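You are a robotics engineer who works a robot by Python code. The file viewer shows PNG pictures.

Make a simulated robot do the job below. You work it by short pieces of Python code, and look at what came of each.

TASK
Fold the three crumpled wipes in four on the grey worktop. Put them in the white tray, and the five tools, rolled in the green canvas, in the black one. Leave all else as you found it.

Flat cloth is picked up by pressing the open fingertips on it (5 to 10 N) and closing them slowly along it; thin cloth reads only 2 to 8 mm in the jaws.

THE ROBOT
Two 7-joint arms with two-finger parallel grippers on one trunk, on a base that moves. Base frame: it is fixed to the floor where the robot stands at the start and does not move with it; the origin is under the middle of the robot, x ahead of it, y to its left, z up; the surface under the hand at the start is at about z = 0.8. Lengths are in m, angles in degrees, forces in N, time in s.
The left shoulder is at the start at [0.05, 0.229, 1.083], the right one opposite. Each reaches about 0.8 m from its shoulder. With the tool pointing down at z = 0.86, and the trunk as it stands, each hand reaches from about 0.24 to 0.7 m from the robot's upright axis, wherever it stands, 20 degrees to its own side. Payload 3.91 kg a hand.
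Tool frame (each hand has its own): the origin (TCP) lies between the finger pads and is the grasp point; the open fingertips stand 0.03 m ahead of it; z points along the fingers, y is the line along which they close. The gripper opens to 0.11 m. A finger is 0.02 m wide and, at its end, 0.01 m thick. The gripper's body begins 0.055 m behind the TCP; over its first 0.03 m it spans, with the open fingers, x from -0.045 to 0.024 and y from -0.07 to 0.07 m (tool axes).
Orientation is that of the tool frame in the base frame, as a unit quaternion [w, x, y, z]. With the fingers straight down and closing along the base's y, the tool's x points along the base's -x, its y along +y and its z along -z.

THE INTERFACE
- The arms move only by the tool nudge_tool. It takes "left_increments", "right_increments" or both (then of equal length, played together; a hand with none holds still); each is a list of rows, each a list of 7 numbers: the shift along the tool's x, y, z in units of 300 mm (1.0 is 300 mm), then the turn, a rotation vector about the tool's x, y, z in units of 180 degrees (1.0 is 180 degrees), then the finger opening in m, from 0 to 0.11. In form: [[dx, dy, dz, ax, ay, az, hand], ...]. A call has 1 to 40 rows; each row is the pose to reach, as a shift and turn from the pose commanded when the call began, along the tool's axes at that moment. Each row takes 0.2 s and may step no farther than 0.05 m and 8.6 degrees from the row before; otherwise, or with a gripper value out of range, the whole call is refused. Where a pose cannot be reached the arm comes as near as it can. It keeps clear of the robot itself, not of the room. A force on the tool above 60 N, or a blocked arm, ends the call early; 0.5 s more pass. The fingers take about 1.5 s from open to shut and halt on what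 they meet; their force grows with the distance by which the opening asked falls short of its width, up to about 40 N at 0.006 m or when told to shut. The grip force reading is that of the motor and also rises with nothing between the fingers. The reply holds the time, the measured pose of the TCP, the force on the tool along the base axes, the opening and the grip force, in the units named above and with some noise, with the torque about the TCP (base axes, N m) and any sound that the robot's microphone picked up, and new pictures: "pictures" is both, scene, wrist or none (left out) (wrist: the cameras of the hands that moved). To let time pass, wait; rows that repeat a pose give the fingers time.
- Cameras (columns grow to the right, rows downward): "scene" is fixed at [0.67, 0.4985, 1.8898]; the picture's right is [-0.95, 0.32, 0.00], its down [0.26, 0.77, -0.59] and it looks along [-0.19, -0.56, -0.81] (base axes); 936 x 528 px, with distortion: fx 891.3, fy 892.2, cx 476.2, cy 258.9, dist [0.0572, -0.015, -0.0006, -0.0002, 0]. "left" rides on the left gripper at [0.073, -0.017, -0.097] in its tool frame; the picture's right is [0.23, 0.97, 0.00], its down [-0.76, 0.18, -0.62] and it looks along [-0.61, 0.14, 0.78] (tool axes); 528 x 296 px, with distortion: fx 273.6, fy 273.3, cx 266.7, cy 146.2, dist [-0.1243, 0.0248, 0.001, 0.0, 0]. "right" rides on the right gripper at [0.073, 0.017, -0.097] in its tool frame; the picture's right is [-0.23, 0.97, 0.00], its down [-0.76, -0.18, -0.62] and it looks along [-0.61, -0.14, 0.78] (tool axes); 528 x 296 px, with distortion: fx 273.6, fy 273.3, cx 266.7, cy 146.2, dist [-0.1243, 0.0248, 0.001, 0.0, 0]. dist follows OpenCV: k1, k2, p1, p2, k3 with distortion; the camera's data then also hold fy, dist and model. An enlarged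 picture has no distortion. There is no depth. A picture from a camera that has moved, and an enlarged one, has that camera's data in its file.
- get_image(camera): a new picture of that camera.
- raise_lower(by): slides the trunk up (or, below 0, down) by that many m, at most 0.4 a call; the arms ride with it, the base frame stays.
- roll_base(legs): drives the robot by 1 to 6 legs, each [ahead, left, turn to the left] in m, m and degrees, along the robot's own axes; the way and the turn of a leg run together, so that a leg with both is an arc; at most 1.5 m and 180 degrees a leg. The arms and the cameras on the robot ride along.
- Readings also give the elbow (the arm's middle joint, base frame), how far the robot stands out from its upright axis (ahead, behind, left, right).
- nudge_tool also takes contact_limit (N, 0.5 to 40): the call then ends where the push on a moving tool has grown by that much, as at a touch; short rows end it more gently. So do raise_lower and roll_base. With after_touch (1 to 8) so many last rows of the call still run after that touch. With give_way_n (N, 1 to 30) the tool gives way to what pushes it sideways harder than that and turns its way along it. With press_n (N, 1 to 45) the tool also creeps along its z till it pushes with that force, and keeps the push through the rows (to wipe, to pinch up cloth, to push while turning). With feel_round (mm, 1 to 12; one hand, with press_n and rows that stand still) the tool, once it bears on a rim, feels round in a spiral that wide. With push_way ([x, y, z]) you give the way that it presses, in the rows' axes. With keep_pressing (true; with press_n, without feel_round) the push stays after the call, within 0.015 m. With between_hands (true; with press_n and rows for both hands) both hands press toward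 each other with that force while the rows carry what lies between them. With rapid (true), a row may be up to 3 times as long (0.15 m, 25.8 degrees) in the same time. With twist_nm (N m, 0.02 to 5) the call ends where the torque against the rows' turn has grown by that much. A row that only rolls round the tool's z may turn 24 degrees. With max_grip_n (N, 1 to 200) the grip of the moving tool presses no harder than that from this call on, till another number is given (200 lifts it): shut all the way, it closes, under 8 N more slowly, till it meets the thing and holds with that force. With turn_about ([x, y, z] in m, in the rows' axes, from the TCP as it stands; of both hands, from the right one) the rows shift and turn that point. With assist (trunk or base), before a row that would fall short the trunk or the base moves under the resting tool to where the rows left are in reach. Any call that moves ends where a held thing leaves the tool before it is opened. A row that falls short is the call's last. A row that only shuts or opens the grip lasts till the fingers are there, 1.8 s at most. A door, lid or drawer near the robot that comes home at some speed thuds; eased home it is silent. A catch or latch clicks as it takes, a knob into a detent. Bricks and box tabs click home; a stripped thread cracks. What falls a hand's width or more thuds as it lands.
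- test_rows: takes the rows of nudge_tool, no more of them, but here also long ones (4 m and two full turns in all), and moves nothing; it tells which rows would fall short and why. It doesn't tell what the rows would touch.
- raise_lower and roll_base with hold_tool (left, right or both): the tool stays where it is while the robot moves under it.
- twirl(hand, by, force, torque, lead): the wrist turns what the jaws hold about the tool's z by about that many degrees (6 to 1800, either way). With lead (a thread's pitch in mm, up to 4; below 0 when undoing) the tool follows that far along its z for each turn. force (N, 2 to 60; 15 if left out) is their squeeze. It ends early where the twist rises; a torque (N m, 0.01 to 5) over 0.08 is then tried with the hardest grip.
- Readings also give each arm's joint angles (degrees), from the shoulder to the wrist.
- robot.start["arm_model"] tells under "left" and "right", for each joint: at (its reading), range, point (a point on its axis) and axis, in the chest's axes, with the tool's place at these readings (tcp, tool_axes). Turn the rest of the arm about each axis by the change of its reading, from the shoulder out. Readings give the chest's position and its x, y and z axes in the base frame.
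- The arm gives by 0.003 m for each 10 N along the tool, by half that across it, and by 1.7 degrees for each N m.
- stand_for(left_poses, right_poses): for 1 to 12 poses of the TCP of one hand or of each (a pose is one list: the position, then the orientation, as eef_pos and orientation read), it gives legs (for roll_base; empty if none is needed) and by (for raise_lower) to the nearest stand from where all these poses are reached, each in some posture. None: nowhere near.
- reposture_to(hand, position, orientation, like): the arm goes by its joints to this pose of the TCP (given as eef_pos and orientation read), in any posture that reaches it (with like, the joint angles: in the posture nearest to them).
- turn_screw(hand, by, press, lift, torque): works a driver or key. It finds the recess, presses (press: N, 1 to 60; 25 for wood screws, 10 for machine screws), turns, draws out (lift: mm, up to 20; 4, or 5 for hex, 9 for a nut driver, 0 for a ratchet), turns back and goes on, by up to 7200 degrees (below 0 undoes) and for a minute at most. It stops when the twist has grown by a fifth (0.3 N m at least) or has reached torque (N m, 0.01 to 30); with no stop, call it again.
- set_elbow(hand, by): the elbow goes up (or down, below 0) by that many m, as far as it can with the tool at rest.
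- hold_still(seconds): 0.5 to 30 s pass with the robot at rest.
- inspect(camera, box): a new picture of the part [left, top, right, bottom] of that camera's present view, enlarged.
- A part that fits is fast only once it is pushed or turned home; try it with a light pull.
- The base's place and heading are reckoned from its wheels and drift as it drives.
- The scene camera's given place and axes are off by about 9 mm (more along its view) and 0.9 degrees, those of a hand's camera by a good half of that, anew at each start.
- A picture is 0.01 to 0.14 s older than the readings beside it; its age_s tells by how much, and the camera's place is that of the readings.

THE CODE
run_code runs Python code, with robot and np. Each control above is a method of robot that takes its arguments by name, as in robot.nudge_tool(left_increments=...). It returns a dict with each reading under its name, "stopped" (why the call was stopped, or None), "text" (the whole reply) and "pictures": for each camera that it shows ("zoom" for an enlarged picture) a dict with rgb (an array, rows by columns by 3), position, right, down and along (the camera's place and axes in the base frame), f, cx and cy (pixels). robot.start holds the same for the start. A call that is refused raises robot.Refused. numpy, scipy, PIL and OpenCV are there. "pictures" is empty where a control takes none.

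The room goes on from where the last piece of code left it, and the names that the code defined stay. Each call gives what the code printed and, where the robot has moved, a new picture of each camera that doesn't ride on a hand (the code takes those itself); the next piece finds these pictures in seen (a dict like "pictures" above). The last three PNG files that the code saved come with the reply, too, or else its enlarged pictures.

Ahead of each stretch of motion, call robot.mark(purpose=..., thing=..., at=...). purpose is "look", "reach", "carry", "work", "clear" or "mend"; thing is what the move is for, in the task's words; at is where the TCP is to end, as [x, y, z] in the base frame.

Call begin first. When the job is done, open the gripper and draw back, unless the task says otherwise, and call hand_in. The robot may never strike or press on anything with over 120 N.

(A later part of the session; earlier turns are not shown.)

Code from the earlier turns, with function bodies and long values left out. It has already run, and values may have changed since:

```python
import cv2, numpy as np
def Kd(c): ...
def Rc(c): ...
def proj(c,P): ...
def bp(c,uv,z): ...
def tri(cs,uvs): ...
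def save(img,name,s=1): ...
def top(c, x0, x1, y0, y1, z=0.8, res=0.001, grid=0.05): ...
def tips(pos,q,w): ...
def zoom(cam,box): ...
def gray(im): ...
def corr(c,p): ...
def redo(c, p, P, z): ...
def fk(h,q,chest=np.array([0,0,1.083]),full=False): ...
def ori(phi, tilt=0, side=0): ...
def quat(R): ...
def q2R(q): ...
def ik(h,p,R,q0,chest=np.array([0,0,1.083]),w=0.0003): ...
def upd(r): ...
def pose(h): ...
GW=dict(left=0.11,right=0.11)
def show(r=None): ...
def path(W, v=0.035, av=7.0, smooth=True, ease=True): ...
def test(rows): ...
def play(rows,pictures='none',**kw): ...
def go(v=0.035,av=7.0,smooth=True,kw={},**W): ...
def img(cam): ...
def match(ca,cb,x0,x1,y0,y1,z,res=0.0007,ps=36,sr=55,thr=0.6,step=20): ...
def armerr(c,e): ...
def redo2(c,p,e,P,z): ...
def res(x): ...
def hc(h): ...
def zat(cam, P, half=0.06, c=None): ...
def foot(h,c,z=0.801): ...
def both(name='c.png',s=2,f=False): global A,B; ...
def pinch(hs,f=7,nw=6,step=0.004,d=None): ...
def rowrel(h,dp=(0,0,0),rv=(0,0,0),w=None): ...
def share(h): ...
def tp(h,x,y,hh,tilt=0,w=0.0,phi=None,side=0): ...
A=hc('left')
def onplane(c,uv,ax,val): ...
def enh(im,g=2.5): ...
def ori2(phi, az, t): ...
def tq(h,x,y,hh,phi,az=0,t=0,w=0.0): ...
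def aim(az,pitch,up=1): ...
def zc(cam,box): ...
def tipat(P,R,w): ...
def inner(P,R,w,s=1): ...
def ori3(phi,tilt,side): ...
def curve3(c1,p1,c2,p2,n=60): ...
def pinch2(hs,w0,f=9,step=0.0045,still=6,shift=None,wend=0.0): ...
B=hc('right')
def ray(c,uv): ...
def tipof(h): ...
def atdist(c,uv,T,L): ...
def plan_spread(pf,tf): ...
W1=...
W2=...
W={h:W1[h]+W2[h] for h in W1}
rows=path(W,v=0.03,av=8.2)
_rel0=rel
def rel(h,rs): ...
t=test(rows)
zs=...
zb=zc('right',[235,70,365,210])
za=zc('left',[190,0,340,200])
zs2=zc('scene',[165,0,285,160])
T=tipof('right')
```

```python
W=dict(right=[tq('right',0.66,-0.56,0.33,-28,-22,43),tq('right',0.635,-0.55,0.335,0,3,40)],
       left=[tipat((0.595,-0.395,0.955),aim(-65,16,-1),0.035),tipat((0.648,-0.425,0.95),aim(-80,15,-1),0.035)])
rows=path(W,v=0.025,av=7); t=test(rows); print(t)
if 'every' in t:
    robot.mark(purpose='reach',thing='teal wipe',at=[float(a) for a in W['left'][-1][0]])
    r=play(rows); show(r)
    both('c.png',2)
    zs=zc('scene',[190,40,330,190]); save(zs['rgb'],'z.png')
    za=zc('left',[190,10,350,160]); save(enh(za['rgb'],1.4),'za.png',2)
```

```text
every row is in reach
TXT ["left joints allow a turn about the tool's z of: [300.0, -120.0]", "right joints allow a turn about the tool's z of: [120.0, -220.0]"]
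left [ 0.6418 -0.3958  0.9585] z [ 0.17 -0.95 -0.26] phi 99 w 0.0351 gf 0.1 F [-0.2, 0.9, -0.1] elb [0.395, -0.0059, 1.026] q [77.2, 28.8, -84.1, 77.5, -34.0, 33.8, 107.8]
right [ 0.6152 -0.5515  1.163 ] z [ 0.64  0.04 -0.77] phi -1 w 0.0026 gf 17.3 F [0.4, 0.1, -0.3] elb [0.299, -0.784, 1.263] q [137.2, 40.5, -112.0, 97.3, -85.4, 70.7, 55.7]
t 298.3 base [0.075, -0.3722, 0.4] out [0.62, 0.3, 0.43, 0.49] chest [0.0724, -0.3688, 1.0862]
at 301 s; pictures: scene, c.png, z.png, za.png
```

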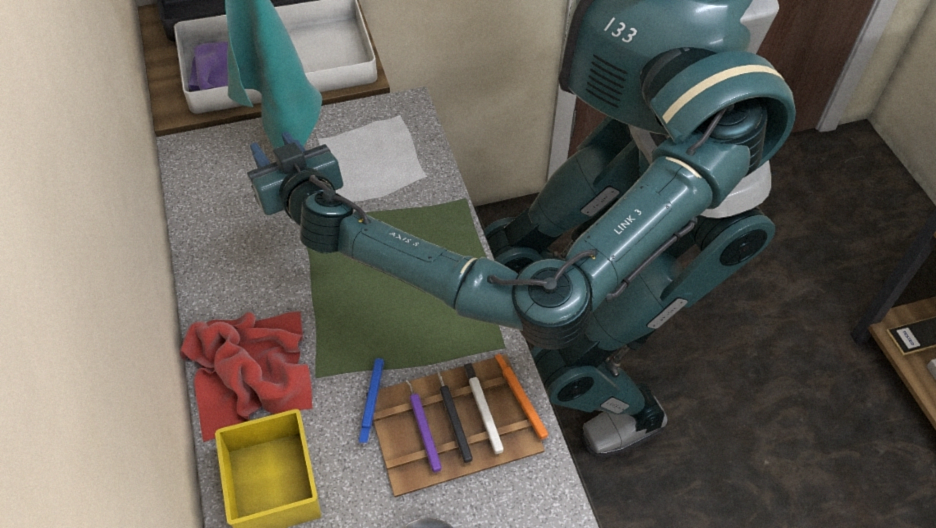

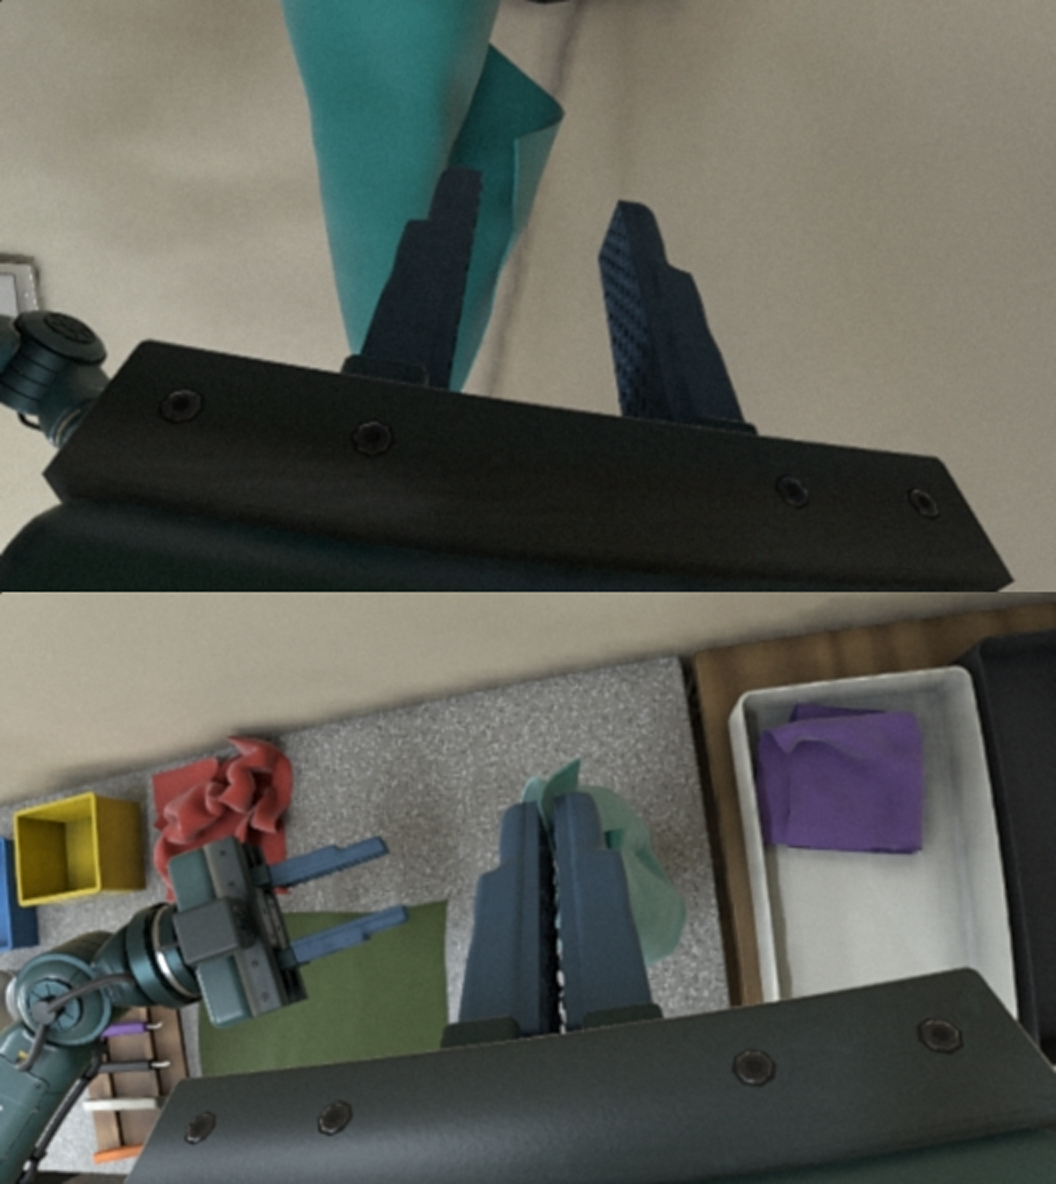

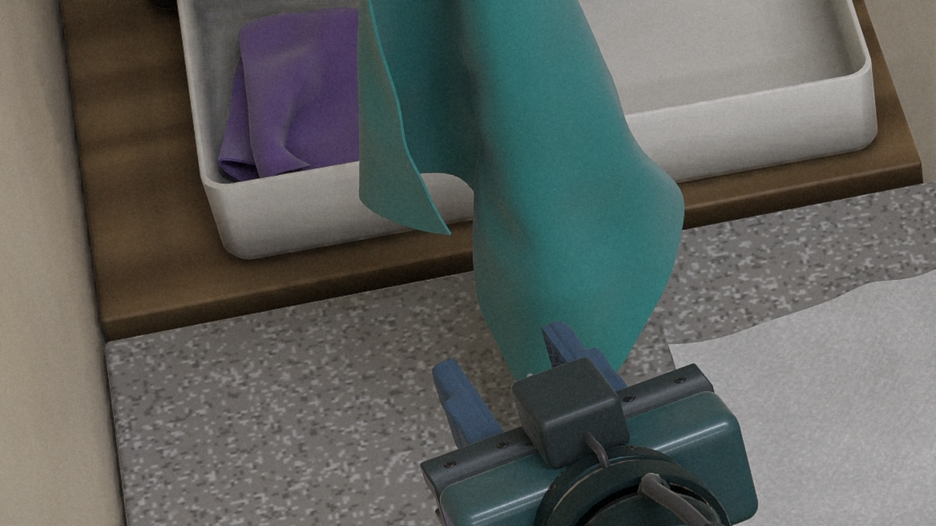

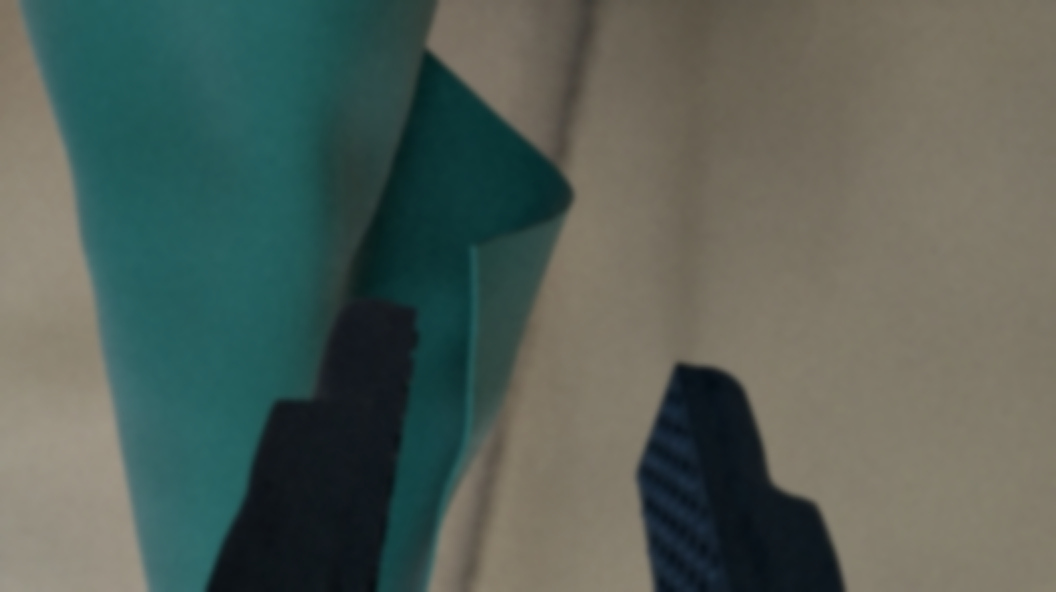

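```python
zs3=zc('scene',[215,0,305,115]); save(enh(zs3['rgb'],1.5),'z.png')
zb=zc('right',[245,70,355,195]); save(enh(zb['rgb'],1.2),'zb.png',2)
za2=zc('left',[200,10,310,110]); save(enh(za2['rgb'],2.2),'za.png',2)
c1,e=tri([za,zs],[(473/2,246/2),(450,233)]); print(c1,e,np.linalg.norm(c1-tipof('right')))
print('bend',tri([za,zs],[(573/2,196/2),(360,198)]))
curve3(za,np.array([(472,330),(468,430),(445,510),(432,580)])/2,zs,[(450,233),(425,185),(408,150),(398,100),(385,60),(370,0)])
print(proj(zb,c1)*2)
```

```text
[ 0.6546 -0.5102  0.9434] [array([-0.2,  0. ]), array([-0.2,  0.1])] 0.20170560015581035
bend (array([ 0.6871, -0.5538,  0.9329]), [array([-1.1,  0.1]), array([-1. ,  0.7])])
[236. 165.] [ 0.6563 -0.5031  0.9596] 0.2 [442. 217.]
[234. 215.] [ 0.6613 -0.5086  0.9838] 0.0 [416. 167.]
[222.5 255. ] [ 0.6618 -0.5164  1.0074] 0.42 [400. 110.]
[216. 290.] [ 0.6625 -0.5185  1.0279] 0.0 [387.  67.]
[[365.887  265.1578]]
at 303 s; pictures: z.png, zb.png, za.png
```

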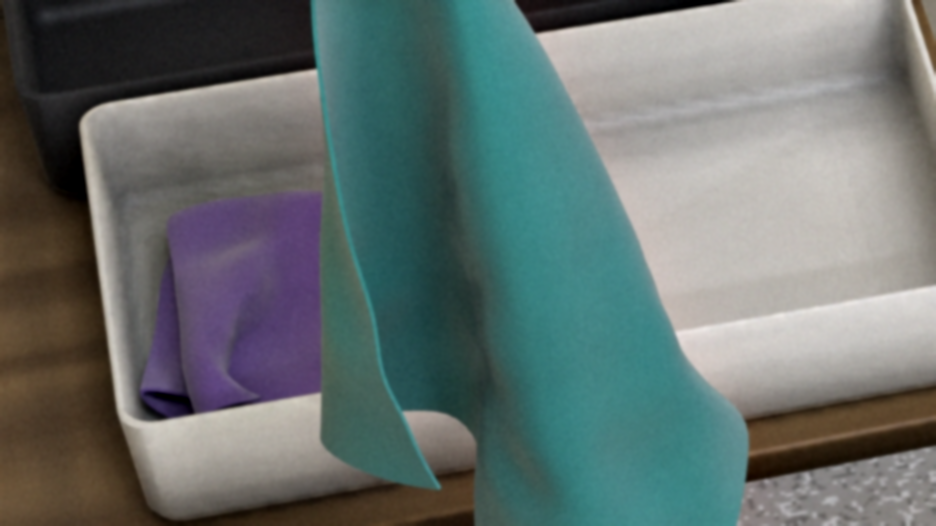

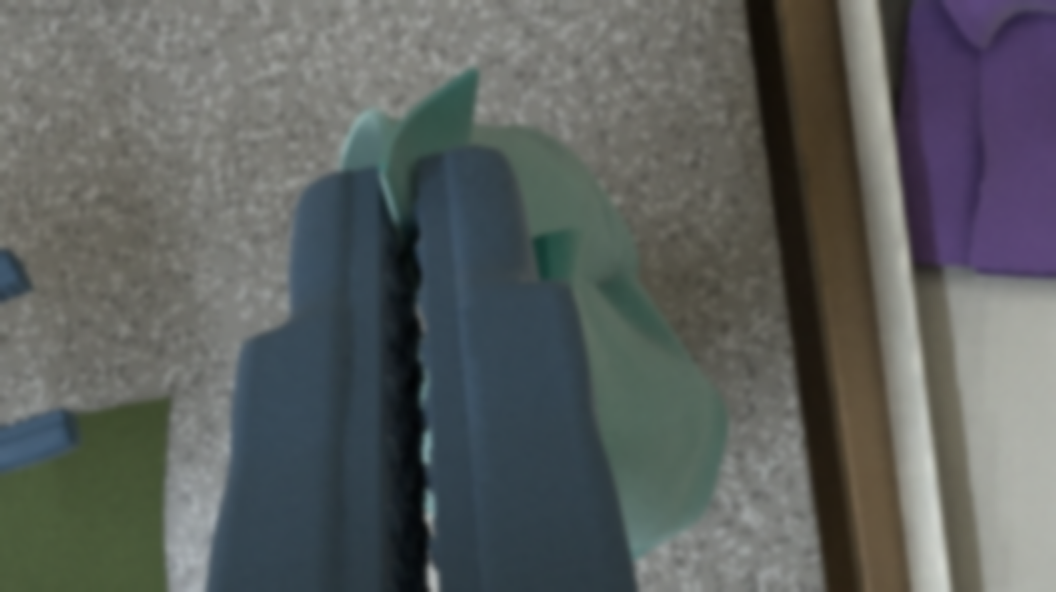

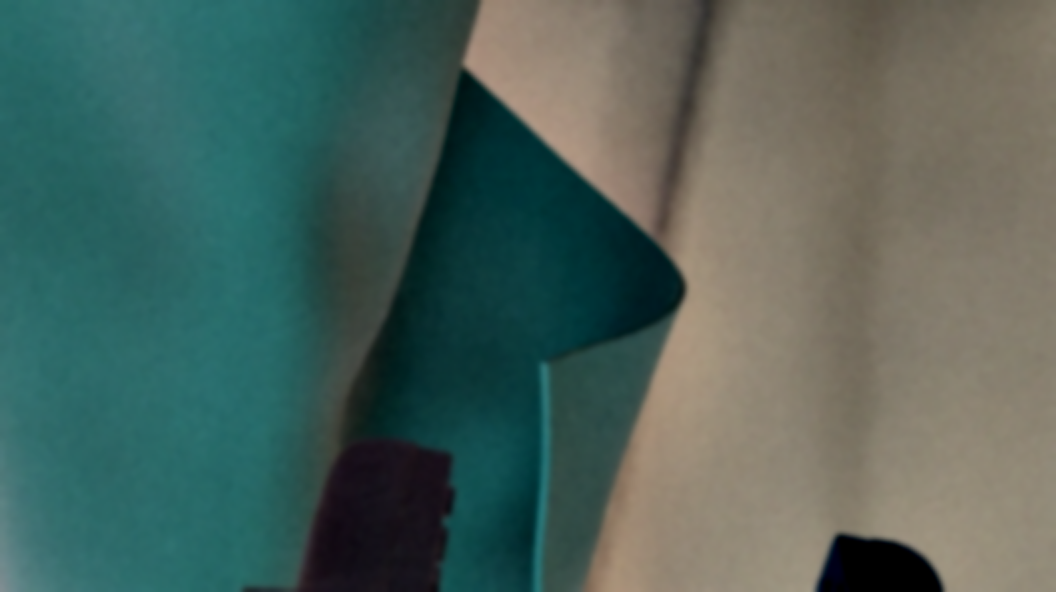

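```python
for uv in [(436,5),(400,150),(350,290)]:
    for yy in (-0.48,-0.50,-0.52):
        print(uv,onplane(za,(uv[0]/2,uv[1]/2),1,yy)[0],end=' ')
    print()
curve3(za,np.array([(436,5),(400,150),(352,290)])/2,zs,[(500,350),(478,290),(472,220),(480,150),(470,70),(460,0)])
print('edge near tip',tri([za,zs],[(520/2,232/2),(410,227)]))
print(A['position'])
```

```text
(436, 5) [ 0.6339 -0.48    0.9016] (436, 5) [ 0.637  -0.5     0.9006] (436, 5) [ 0.64   -0.52    0.8996] 
(400, 150) [ 0.6318 -0.48    0.9252] (400, 150) [ 0.6346 -0.5     0.9266] (400, 150) [ 0.6375 -0.52    0.928 ] 
(350, 290) [ 0.6268 -0.48    0.9507] (350, 290) [ 0.6291 -0.5     0.9548] (350, 290) [ 0.6315 -0.52    0.9589] 
[218.    2.5] [ 0.6447 -0.5511  0.898 ] 0.2 [474. 241.]
[200.  75.] [ 0.6407 -0.5419  0.9296] 0.2 [474. 200.]
[176. 145.] [ 0.6338 -0.5372  0.9624] 0.62 [479. 146.]
edge near tip (array([ 0.6687, -0.523 ,  0.94  ]), [array([ 2.3, -0.1]), array([ 2.1, -1.3])])
[ 0.6048 -0.2884  0.9115]
at 303 s; pictures: none, as the robot has not moved
```

```python
R=aim(-82,10,-1); P=np.array([0.666,-0.528,0.951])
W=dict(left=[tipat(P-0.05*R[:,2]+np.array([0.003,0,0]),aim(-82,12,-1),0.03),tipat(P,R,0.028)])
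rows=path(W,v=0.024,av=7); t=test(rows);print(t)
if 'every' in t:
    robot.mark(purpose='reach',thing='teal wipe',at=[float(a) for a in W['left'][-1][0]])
    r=play(rows); show(r)
    both('c.png',2)
    zs=zc('scene',[210,60,310,160]); save(zs['rgb'],'z.png')
```

```text
every row is in reach
TXT ["left joints allow a turn about the tool's z of: [290.0, -110.0]"]
left [ 0.6628 -0.499   0.9559] z [ 0.14 -0.98 -0.17] phi 97 w 0.0281 gf 0.0 F [-0.6, 0.4, 0.6] elb [0.419, -0.107, 1.004] q [74.0, 9.2, -79.5, 57.8, -31.7, 35.7, 100.3]
right [ 0.6155 -0.5518  1.1628] z [ 0.64  0.04 -0.77] phi -1 w 0.0026 gf 17.4 F [0.2, 0.3, 0.0] elb [0.2989, -0.7831, 1.2631] q [137.2, 40.4, -112.0, 97.3, -85.4, 70.7, 55.8]
t 304.3 base [0.075, -0.3722, 0.4] out [0.64, 0.3, 0.33, 0.49] chest [0.0725, -0.3689, 1.0862]
at 304 s; pictures: scene, c.png, z.png
```

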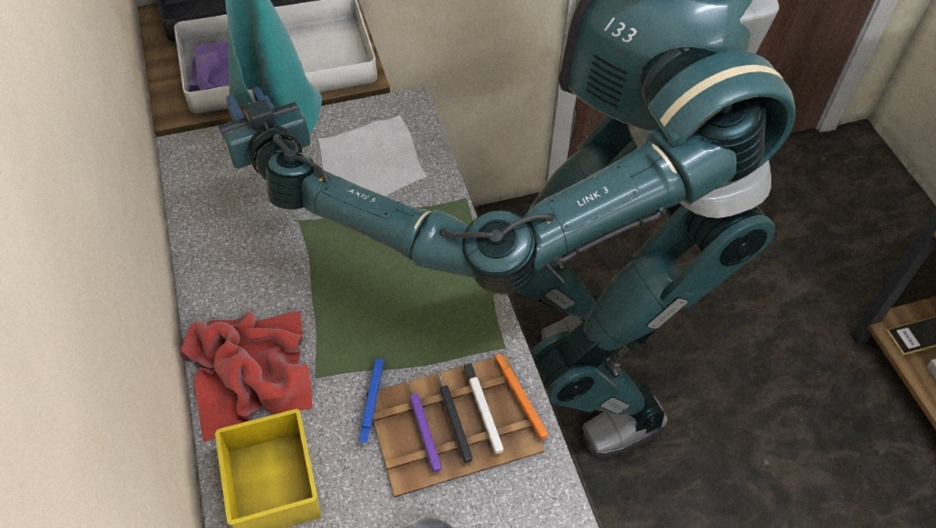

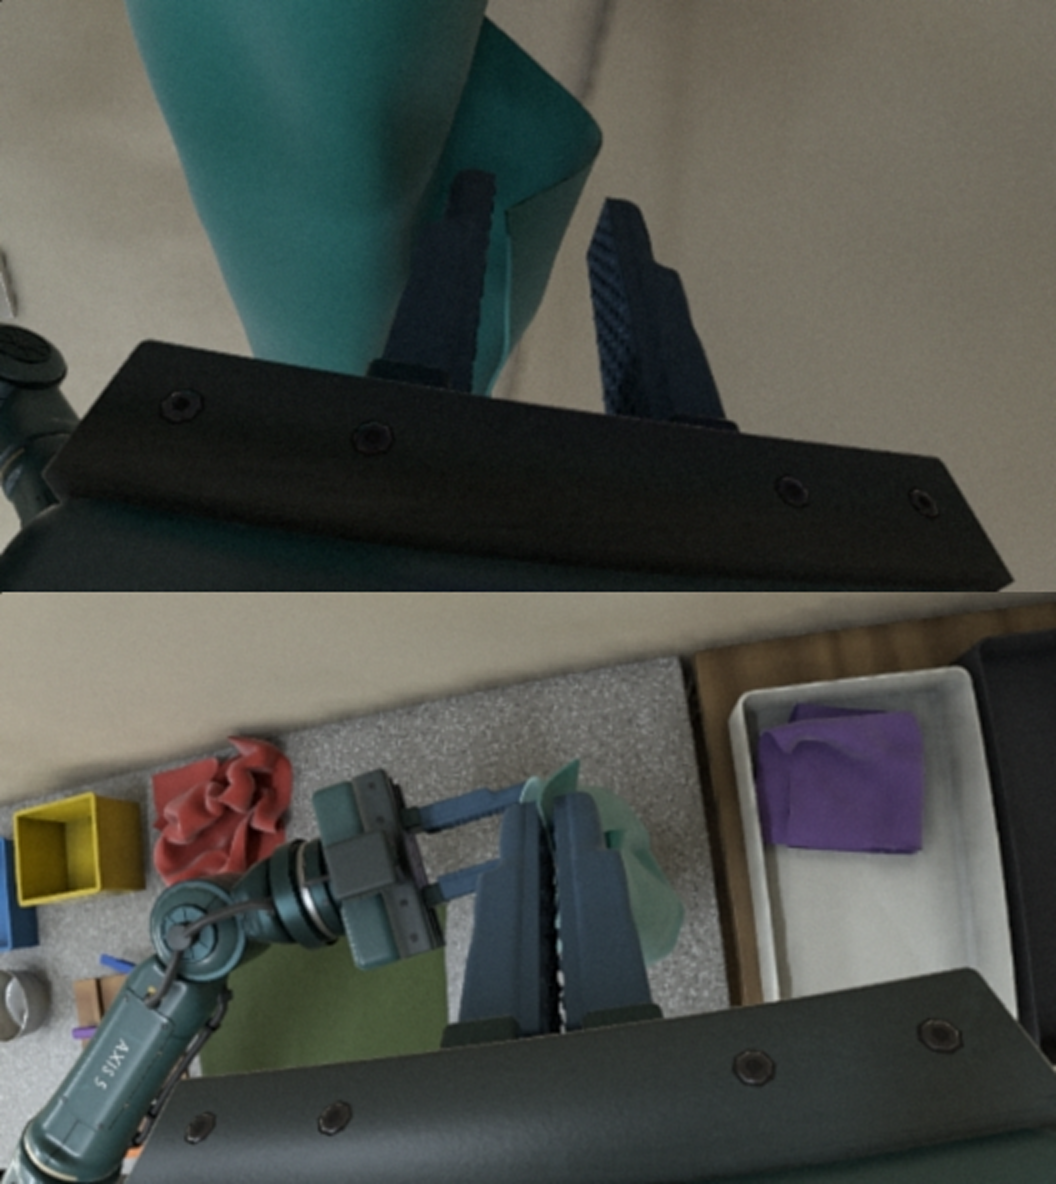

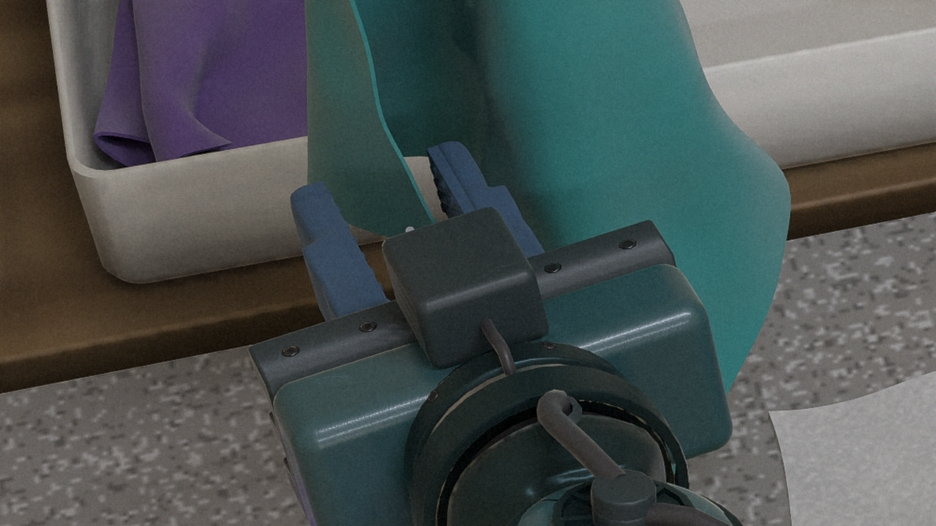

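```python
def shut(h,dp=(0,0,0),w0=None,n=3):
    w0=GW[h] if w0 is None else w0
    dp=np.array(dp,float)
    rows=[rowrel(h,dp=dp*(i+1)/n,w=w0*(1-(i+1)/n)) for i in range(n)]; rows+=[rows[-1]]
    r=upd(robot.nudge_tool(pictures='none',**{h+'_increments':rows})); GW[h]=0; show(r); return r
robot.mark(purpose='reach',thing='teal wipe',at=[float(a) for a in pose('left')[0]])
shut('left',dp=(0.0005,-0.002,0))
W=dict(left=[tipat((0.67,-0.46,1.0),ori2(85,-75,45),0),tipat((0.665,-0.44,1.075),ori2(58,-10,20),0),tipat((0.66,-0.45,1.13),ori2(30,22,40),0),tipat((0.66,-0.45,1.135),ori2(30,22,40),0)],
       right=[tipat((0.625,-0.58,1.11),ori2(15,15,48),0),tipat((0.60,-0.58,1.03),ori2(32,32,62),0),tipat((0.60,-0.53,0.985),aim(45,17),0),tipat((0.595,-0.535,0.975),aim(45,15),0)])
rows=path(W,v=0.028,av=7); t=test(rows);print(t)
print(np.round([np.linalg.norm((a[0]+0.03*a[1][:,2])-(b[0]+0.03*b[1][:,2])) for a,b in zip(rows['left'],rows['right'])],3))
za=zc('left',[225,45,335,155]); save(enh(za['rgb'],1.8),'za.png',2)
```

```text
TXT ["left joints allow a turn about the tool's z of: [290.0, -110.0]"]
left [ 0.6633 -0.5005  0.9558] z [ 0.14 -0.98 -0.17] phi 98 w 0.002 gf 20.9 F [-0.2, 0.4, 0.5] elb [0.419, -0.1082, 1.0049] q [74.0, 9.0, -79.6, 57.8, -31.7, 35.3, 100.5]
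right [ 0.6155 -0.5519  1.1628] z [ 0.64  0.04 -0.77] phi -1 w 0.0026 gf 17.8 F [0.0, 0.1, 0.3] elb [0.2989, -0.7831, 1.2631] q [137.2, 40.4, -112.0, 97.3, -85.4, 70.7, 55.8]
t 310.6 base [0.075, -0.3722, 0.4] out [0.64, 0.3, 0.33, 0.49] chest [0.0725, -0.3689, 1.0862]
every row is in reach
[0.19  0.184 0.18  0.178 0.175 0.171 0.164 0.157 0.151 0.148 0.148 0.15
 0.155 0.161 0.163 0.159 0.155 0.155 0.162 0.177 0.192]
at 311 s; pictures: scene, za.png
```

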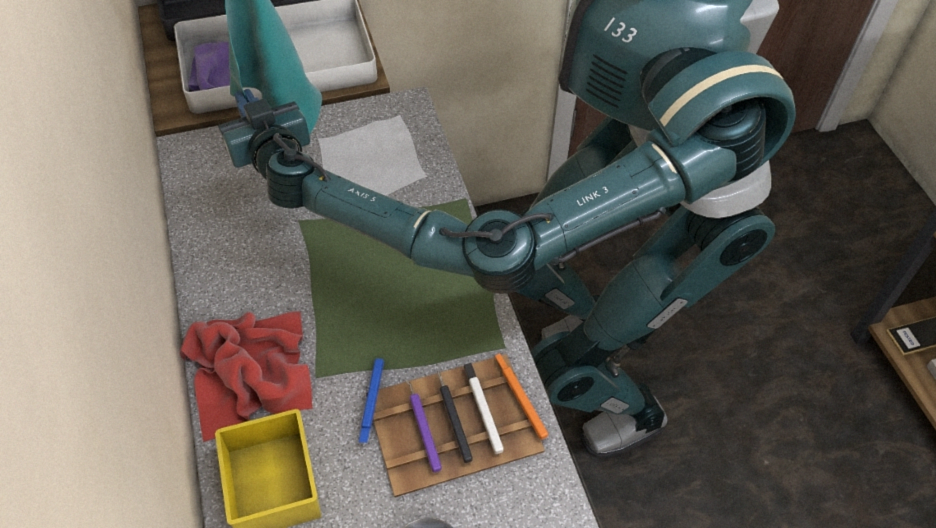

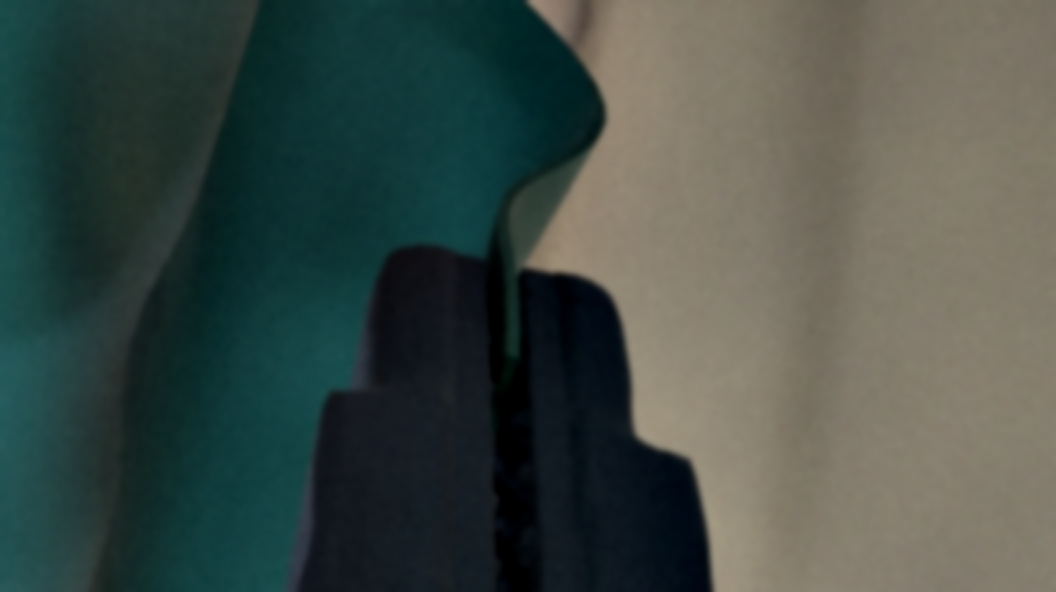

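```python
Lh=tipat((0.66,-0.45,1.135),ori2(30,22,40),0)
W=dict(left=[tipat((0.67,-0.46,1.0),ori2(85,-75,45),0),tipat((0.665,-0.44,1.075),ori2(58,-10,20),0),tipat((0.66,-0.45,1.13),ori2(30,22,40),0)],
       right=[tipat((0.625,-0.58,1.11),ori2(15,15,48),0),tipat((0.60,-0.58,1.03),ori2(32,32,62),0),tipat((0.60,-0.53,0.985),aim(45,17),0)])
rows=path(W,v=0.028,av=7)
for k,(P,w) in enumerate([((0.60,-0.53,0.982),0.012),((0.598,-0.532,0.978),0.024),((0.594,-0.536,0.974),0.034),((0.583,-0.546,0.969),0.034),((0.568,-0.56,0.964),0.034),((0.558,-0.569,0.961),0.034),((0.555,-0.572,0.96),0.034)]):
    rows['right'].append(tipat(P,aim(45,17),w)); rows['left'].append(rows['left'][-1])
t=test(rows);print(t)
if 'every' in t:
    robot.mark(purpose='mend',thing='teal wipe',at=[float(a) for a in rows['left'][-1][0]])
    r=play(rows); show(r)
    both('c.png',2)
    zs=zc('scene',[170,40,390,260]); save(zs['rgb'],'z.png')
```

```text
every row is in reach
TXT ["left joints allow a turn about the tool's z of: [250.0, -80.0]", "right joints allow a turn about the tool's z of: [100.0, -240.0]"]
left [ 0.6428 -0.4574  1.154 ] z [ 0.59  0.24 -0.77] phi 32 w 0.002 gf 21.3 F [-0.4, 0.1, -0.2] elb [0.365, -0.26, 1.237] q [122.5, -19.5, -101.5, 39.8, -92.6, 91.7, 84.9]
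right [ 0.5356 -0.5913  0.9686] z [ 0.68  0.67 -0.29] phi 46 w 0.0336 gf 0.1 F [0.2, 0.4, 0.3] elb [0.1861, -0.901, 1.1161] q [130.8, 80.1, -147.4, 125.6, -164.7, -1.6, 69.3]
t 317.6 base [0.075, -0.3722, 0.4] out [0.6, 0.3, 0.3, 0.6] chest [0.0722, -0.3688, 1.0871]
at 320 s; pictures: scene, c.png, z.png
```

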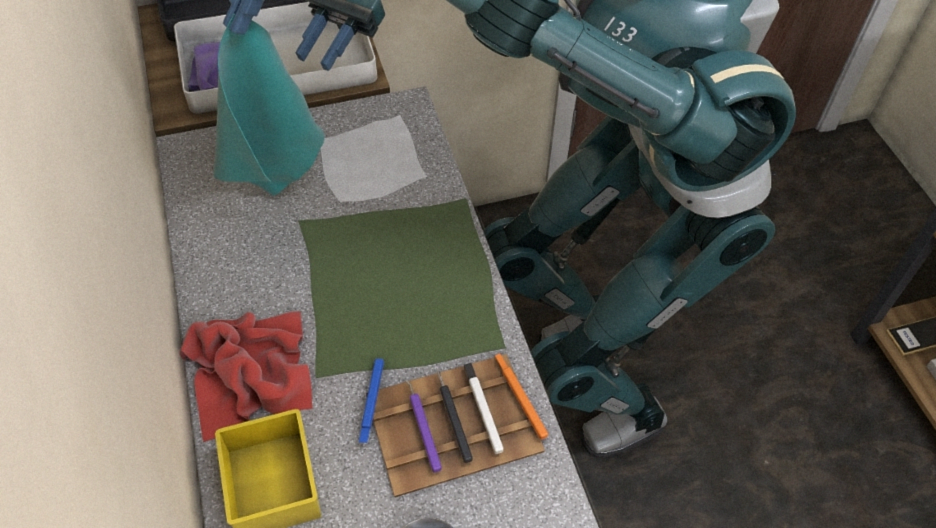

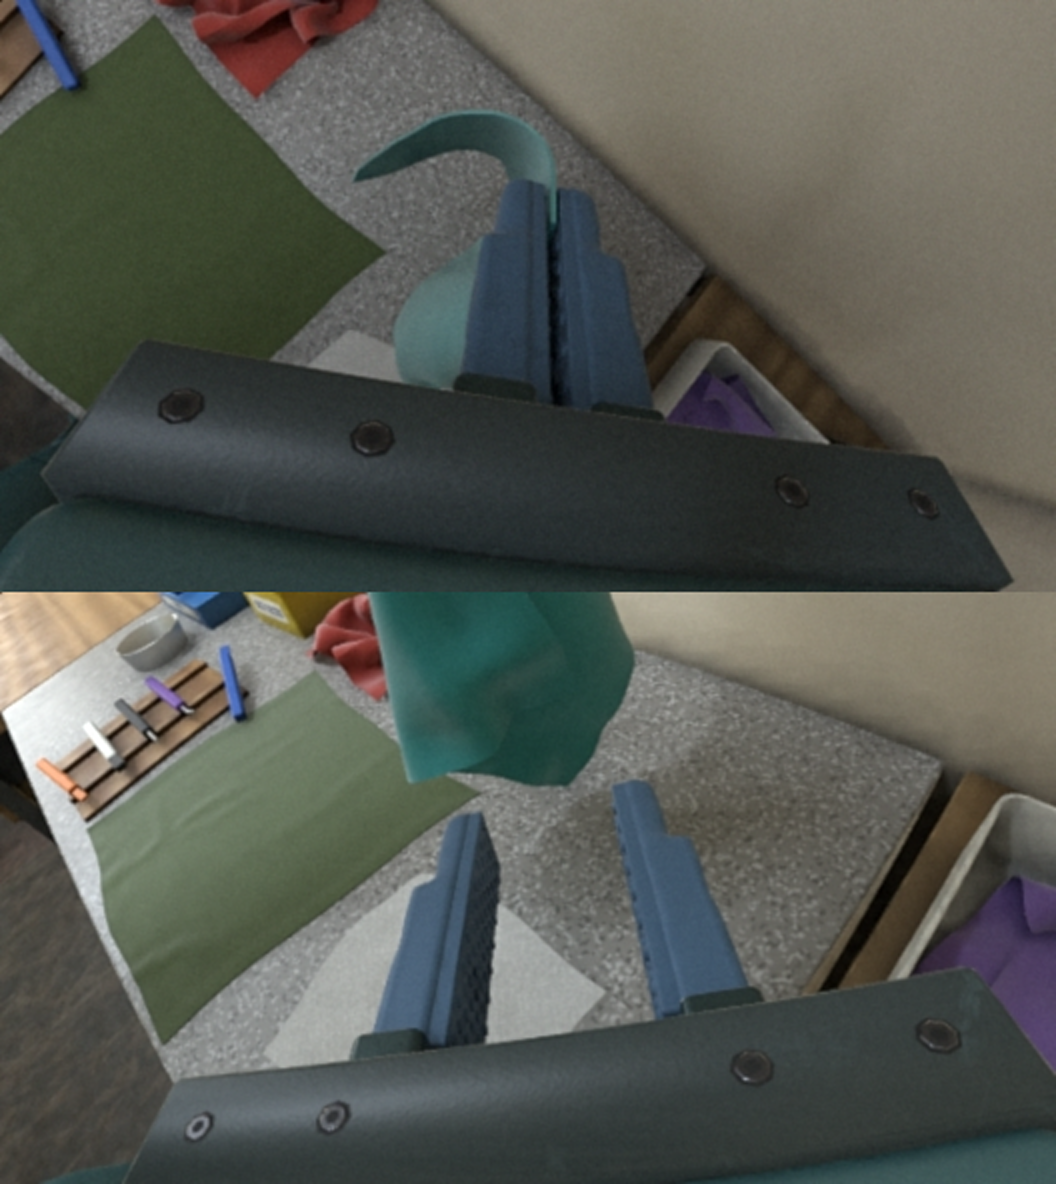

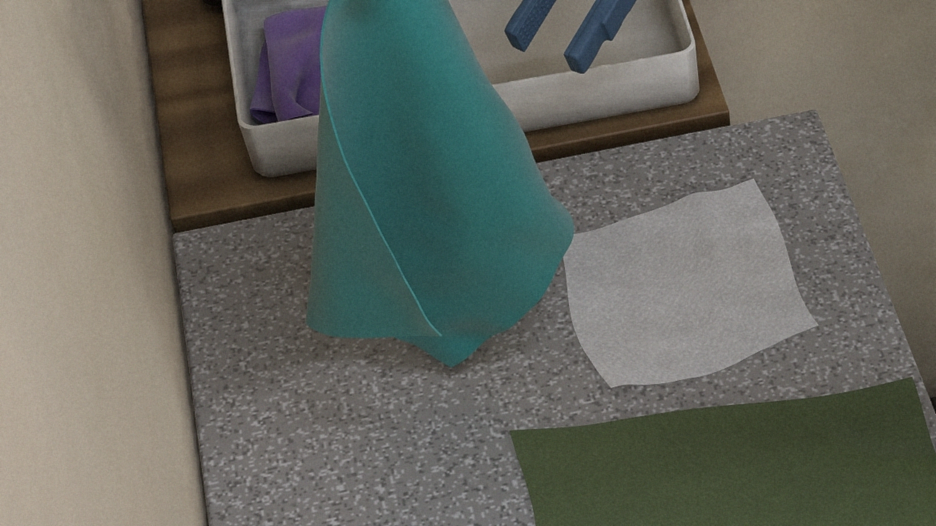

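```python
zb=zc('right',[170,0,340,110]); save(enh(zb['rgb'],1.5),'zb.png',2)
print('c3',tri([A,zs],[(354/2,181/2),(441,336)]))
print('c1',tri([B,zs],[(570/2,193/2),(452,368)]))
print('bulge',tri([B,zs],[(410/2,190/2),(573,240)]))
print(tipof('left'),tipof('right'),B['position'])
```

```text
c3 (array([ 0.658 , -0.3709,  0.9331]), [array([ 2.9, -2.9]), array([ 8.7, -1.1])])
c1 (array([ 0.6635, -0.4546,  0.814 ]), [array([-2.2,  1.8]), array([-5.8, -1.5])])
bulge (array([ 0.5709, -0.4525,  0.9033]), [array([-0.9,  0.7]), array([-1.7, -0.1])])
[ 0.6606 -0.4502  1.131 ] [ 0.5559 -0.5711  0.9598] [ 0.4971 -0.6489  1.0718]
at 321 s; pictures: zb.png
```

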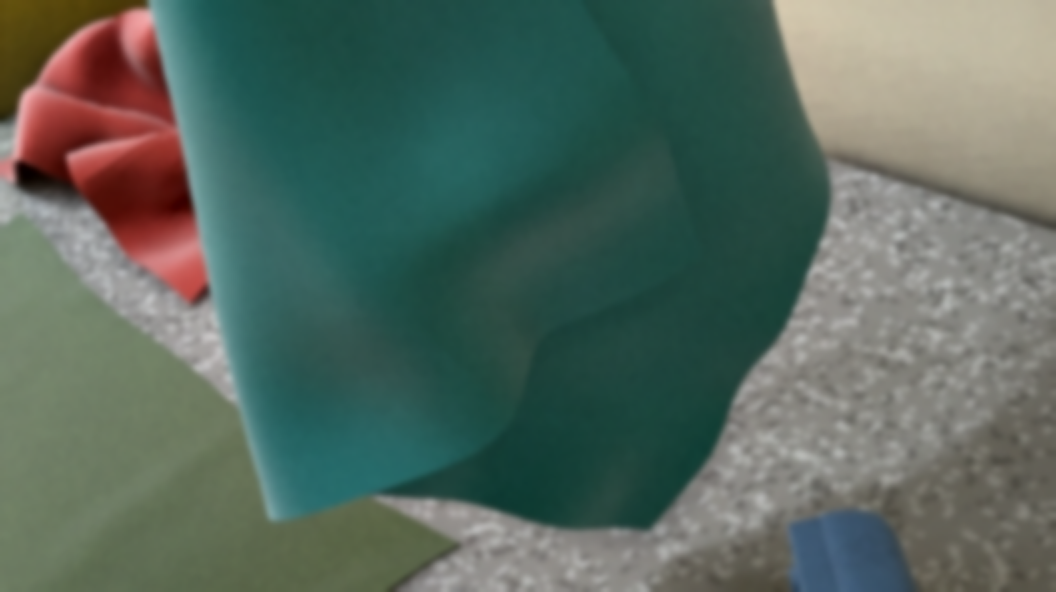

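```python
T=tipof('left'); print(atdist(zb,(350,132),T,0.22),atdist(zb,(270,170),T,0.222),atdist(zb,(250,220),T,0.24))
W=dict(left=[tipat((0.66,-0.475,1.14),ori2(-30,-25,40),0),tipat((0.66,-0.50,1.14),ori2(-97,-80,38),0)],
       right=[tipat((0.54,-0.525,0.958),aim(32,20),0.034),tipat((0.552,-0.468,0.95),aim(25,20),0.034)])
rows=path(W,v=0.025,av=8); t=test(rows); print(t)
if 'every' in t:
    robot.mark(purpose='reach',thing='teal wipe',at=[float(a) for a in W['right'][-1][0]])
    r=play(rows); show(r)
    both('c.png',2)
    zs=zc('scene',[170,40,390,260]); save(zs['rgb'],'z.png')
```

```text
[ 0.6537 -0.4918  0.915 ] [ 0.6247 -0.4764  0.9135] [ 0.6123 -0.4712  0.8969]
every row is in reach
TXT ["left joints allow a turn about the tool's z of: [110.0, -230.0]", "right joints allow a turn about the tool's z of: [170.0, -210.0]"]
left [ 0.6573 -0.4821  1.1626] z [ 0.11 -0.61 -0.79] phi -101 w 0.002 gf 21.0 F [0.0, 0.2, -0.1] elb [0.4, -0.222, 1.1969] q [110.3, -12.2, -73.3, 21.7, -68.1, 84.2, -57.4]
right [ 0.5256 -0.4812  0.96  ] z [ 0.85  0.39 -0.35] phi 25 w 0.0336 gf 0.0 F [0.4, 0.1, 0.0] elb [0.2392, -0.7729, 0.8579] q [22.6, 36.5, -31.5, 139.0, -164.1, 67.2, 33.4]
t 325.4 base [0.075, -0.3722, 0.4] out [0.64, 0.3, 0.3, 0.48] chest [0.0725, -0.3691, 1.0875]
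at 328 s; pictures: scene, c.png, z.png
```

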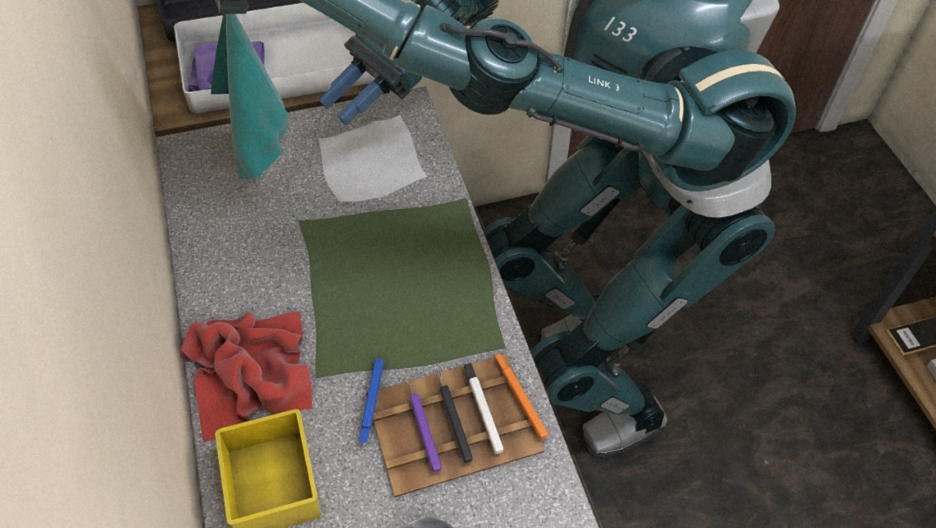

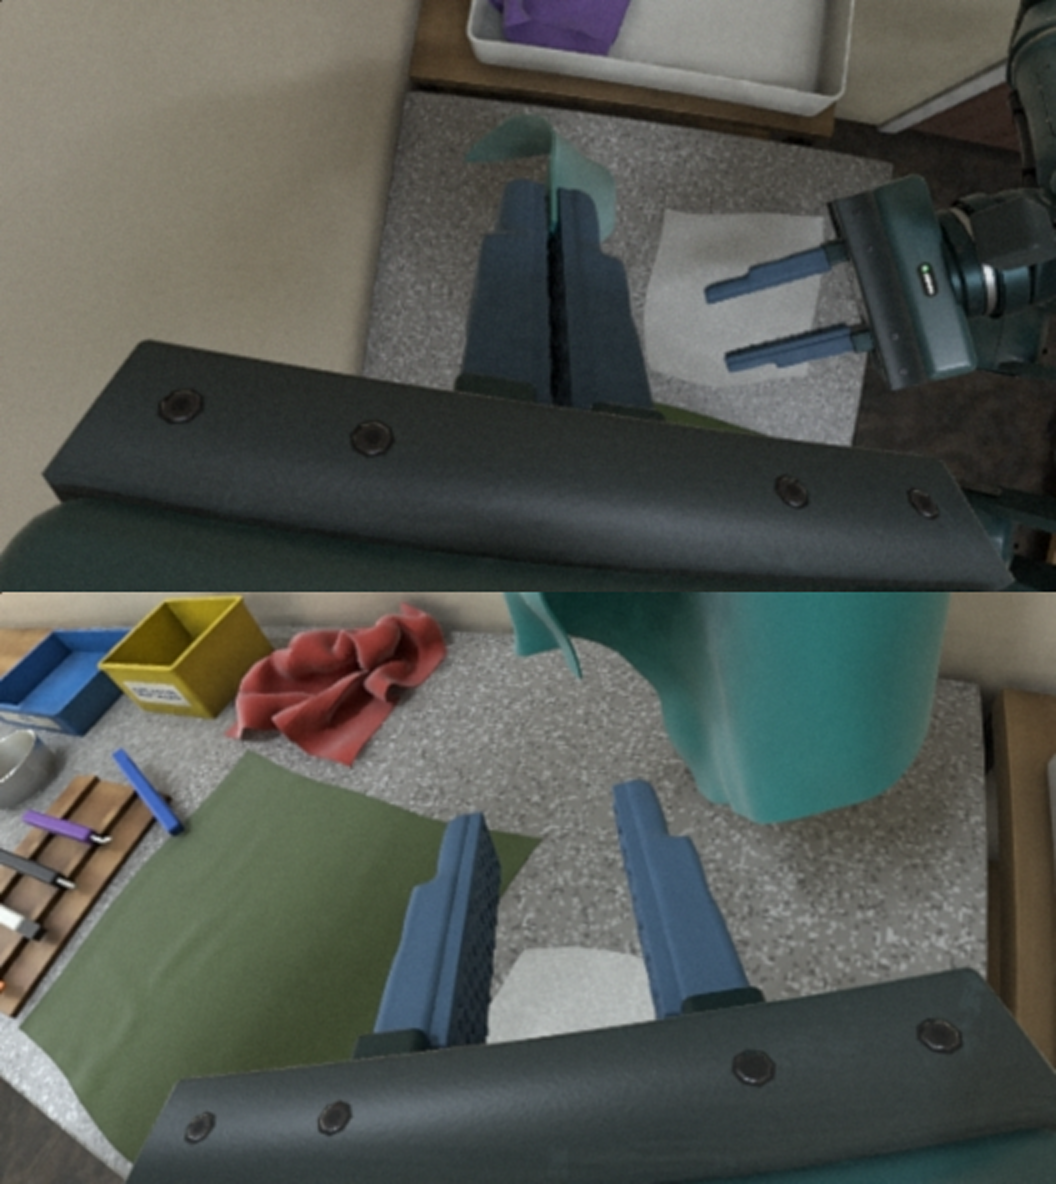

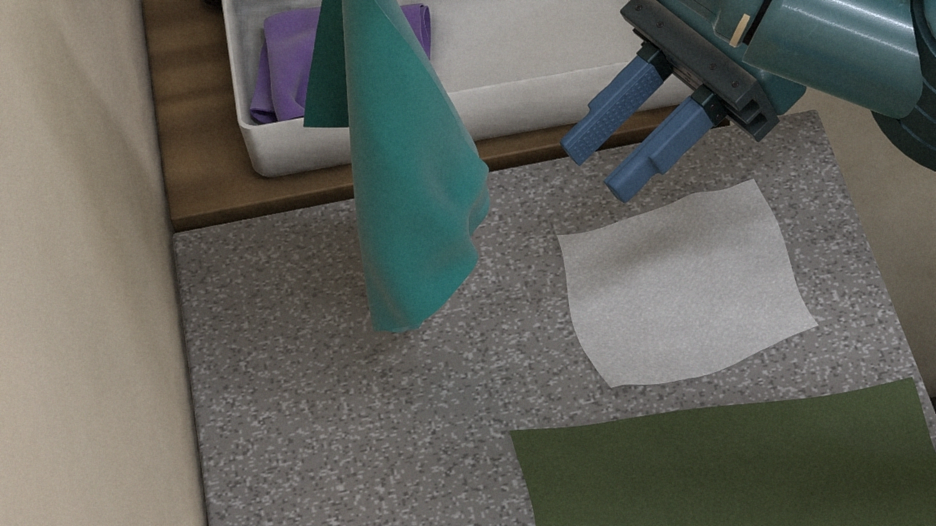

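```python
zb=zc('right',[235,0,345,70]); save(enh(zb['rgb'],1.3),'zb.png',2)
zs2=zc('scene',[235,85,305,185]); save(enh(zs2['rgb'],1.3),'z.png')
for u in [(488,168),(490,210),(478,262)]:
    print(u,tri([B,zs],[(580/2,85/2),u]))
print(tri([B,zs],[(520/2,65/2),(478,262)]),tri([B,zs],[(520/2,65/2),(380,330)]))
```

```text
(488, 168) (array([ 0.6073, -0.4637,  0.9607]), [array([ 5.6, -7.2]), array([7.8, 5.3])])
(490, 210) (array([ 0.617 , -0.4531,  0.9445]), [array([-1.7,  2.1]), array([-2.6, -1.7])])
(478, 262) (array([ 0.6352, -0.4401,  0.9231]), [array([-5.9,  7.4]), array([-10.5,  -7.1])])
(array([ 0.633 , -0.4213,  0.9375]), [array([-2.3,  3.1]), array([-4.4, -2.7])]) (array([ 0.6885, -0.4006,  0.9075]), [array([ 6.4, -8.8]), array([15.9,  9.5])])
at 331 s; pictures: zb.png, z.png
```

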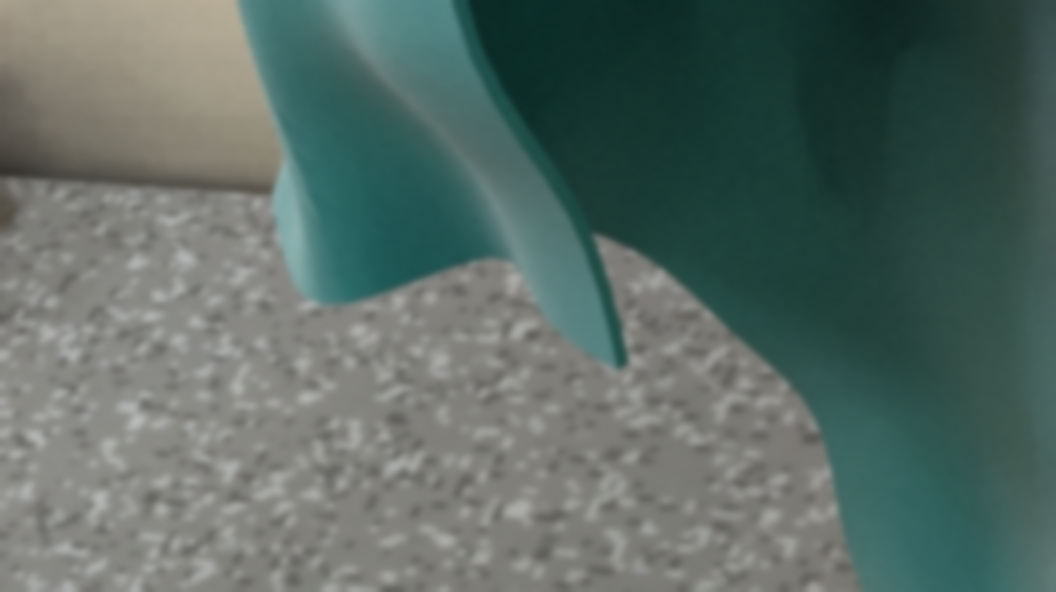

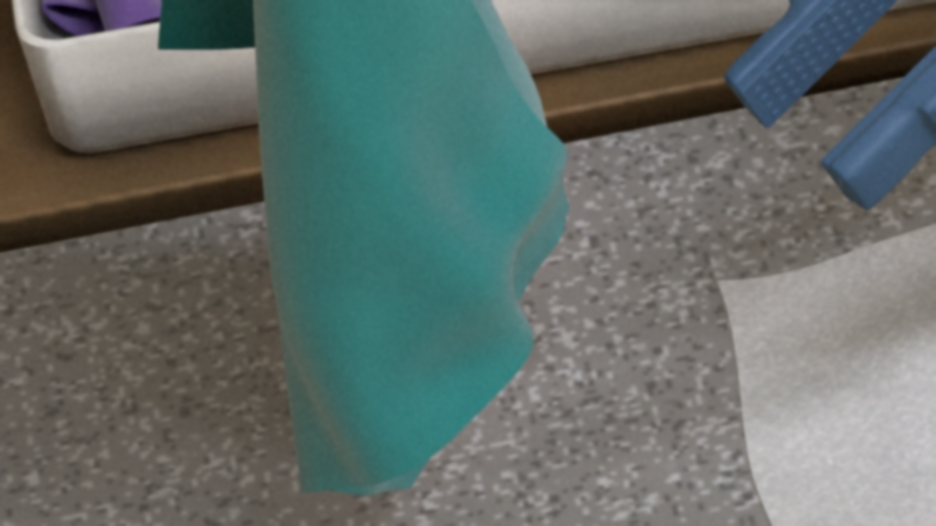

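```python
c0,e=tri([zb,zs2],[(622/2,366/2),(565,228)]);print(c0,e,np.linalg.norm(c0-tipof('left')))
curve3(zb,np.array([(550,320),(515,264),(420,280),(330,303)])/2,zs2,[(565,228),(540,268),(520,295),(530,325),(530,360),(490,400),(440,445)])
curve3(zb,np.array([(600,260),(560,185),(500,100),(465,0)])/2,zs2,[(565,228),(568,200),(563,175),(567,148),(545,120),(510,60),(470,0)])
```

```text
[ 0.6199 -0.4593  0.9405] [array([-15.9,  20. ]), array([-13. ,  -9.3])] 0.20666275332086248
[275. 160.] [ 0.6199 -0.4537  0.9455] 36.59 [565. 228.]
[257.5 132. ] [ 0.6206 -0.4503  0.9496] 44.74 [565. 228.]
[210. 140.] [ 0.6345 -0.4366  0.9397] 14.07 [521. 293.]
[165.  151.5] [ 0.6338 -0.4281  0.9385] 0.86 [526. 314.]
[300. 130.] [ 0.6124 -0.4649  0.9614] 0.0 [564. 144.]
[280.   92.5] [ 0.6135 -0.4619  0.9668] 1.5 [559. 138.]
[250.  50.] [ 0.6146 -0.4577  0.9731] 0.78 [555. 132.]
[232.5   0. ] [ 0.6164 -0.4555  0.9797] 0.14 [546. 121.]
at 331 s; pictures: none, as the robot has not moved
```

```python
curve3(zb,np.array([(622,366)])/2,zs2,[(565,228),(568,200),(563,175),(567,148)])
R=aim(36,17); P=np.array([0.627,-0.449,0.957])
W=dict(right=[tipat(P-0.045*R[:,2],aim(32,18),0.036),tipat(P,R,0.036)])
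rows=path(W,v=0.022,av=7); t=test(rows);print(t)
if 'every' in t:
    robot.mark(purpose='reach',thing='teal wipe',at=[float(a) for a in W['right'][-1][0]])
    r=play(rows); show(r)
    both('c.png',2)
    zs=zc('scene',[235,85,305,185]); save(zs['rgb'],'z.png')
```

```text
[311. 183.] [ 0.6142 -0.465   0.9499] 0.37 [563. 175.]
every row is in reach
TXT ["right joints allow a turn about the tool's z of: [130.0, -240.0]"]
left [ 0.6572 -0.4822  1.1629] z [ 0.11 -0.61 -0.79] phi -101 w 0.002 gf 20.2 F [0.1, 0.3, -0.5] elb [0.4, -0.222, 1.1969] q [110.4, -12.2, -73.4, 21.7, -68.1, 84.2, -57.3]
right [ 0.6043 -0.4657  0.9666] z [ 0.77  0.56 -0.29] phi 36 w 0.0365 gf 0.1 F [0.5, -0.1, 0.0] elb [0.2798, -0.7719, 0.8831] q [33.4, 36.4, -33.2, 119.8, -144.2, 49.1, 18.0]
t 332.5 base [0.075, -0.3722, 0.4] out [0.64, 0.3, 0.3, 0.47] chest [0.0725, -0.369, 1.0875]
at 333 s; pictures: scene, c.png, z.png
```

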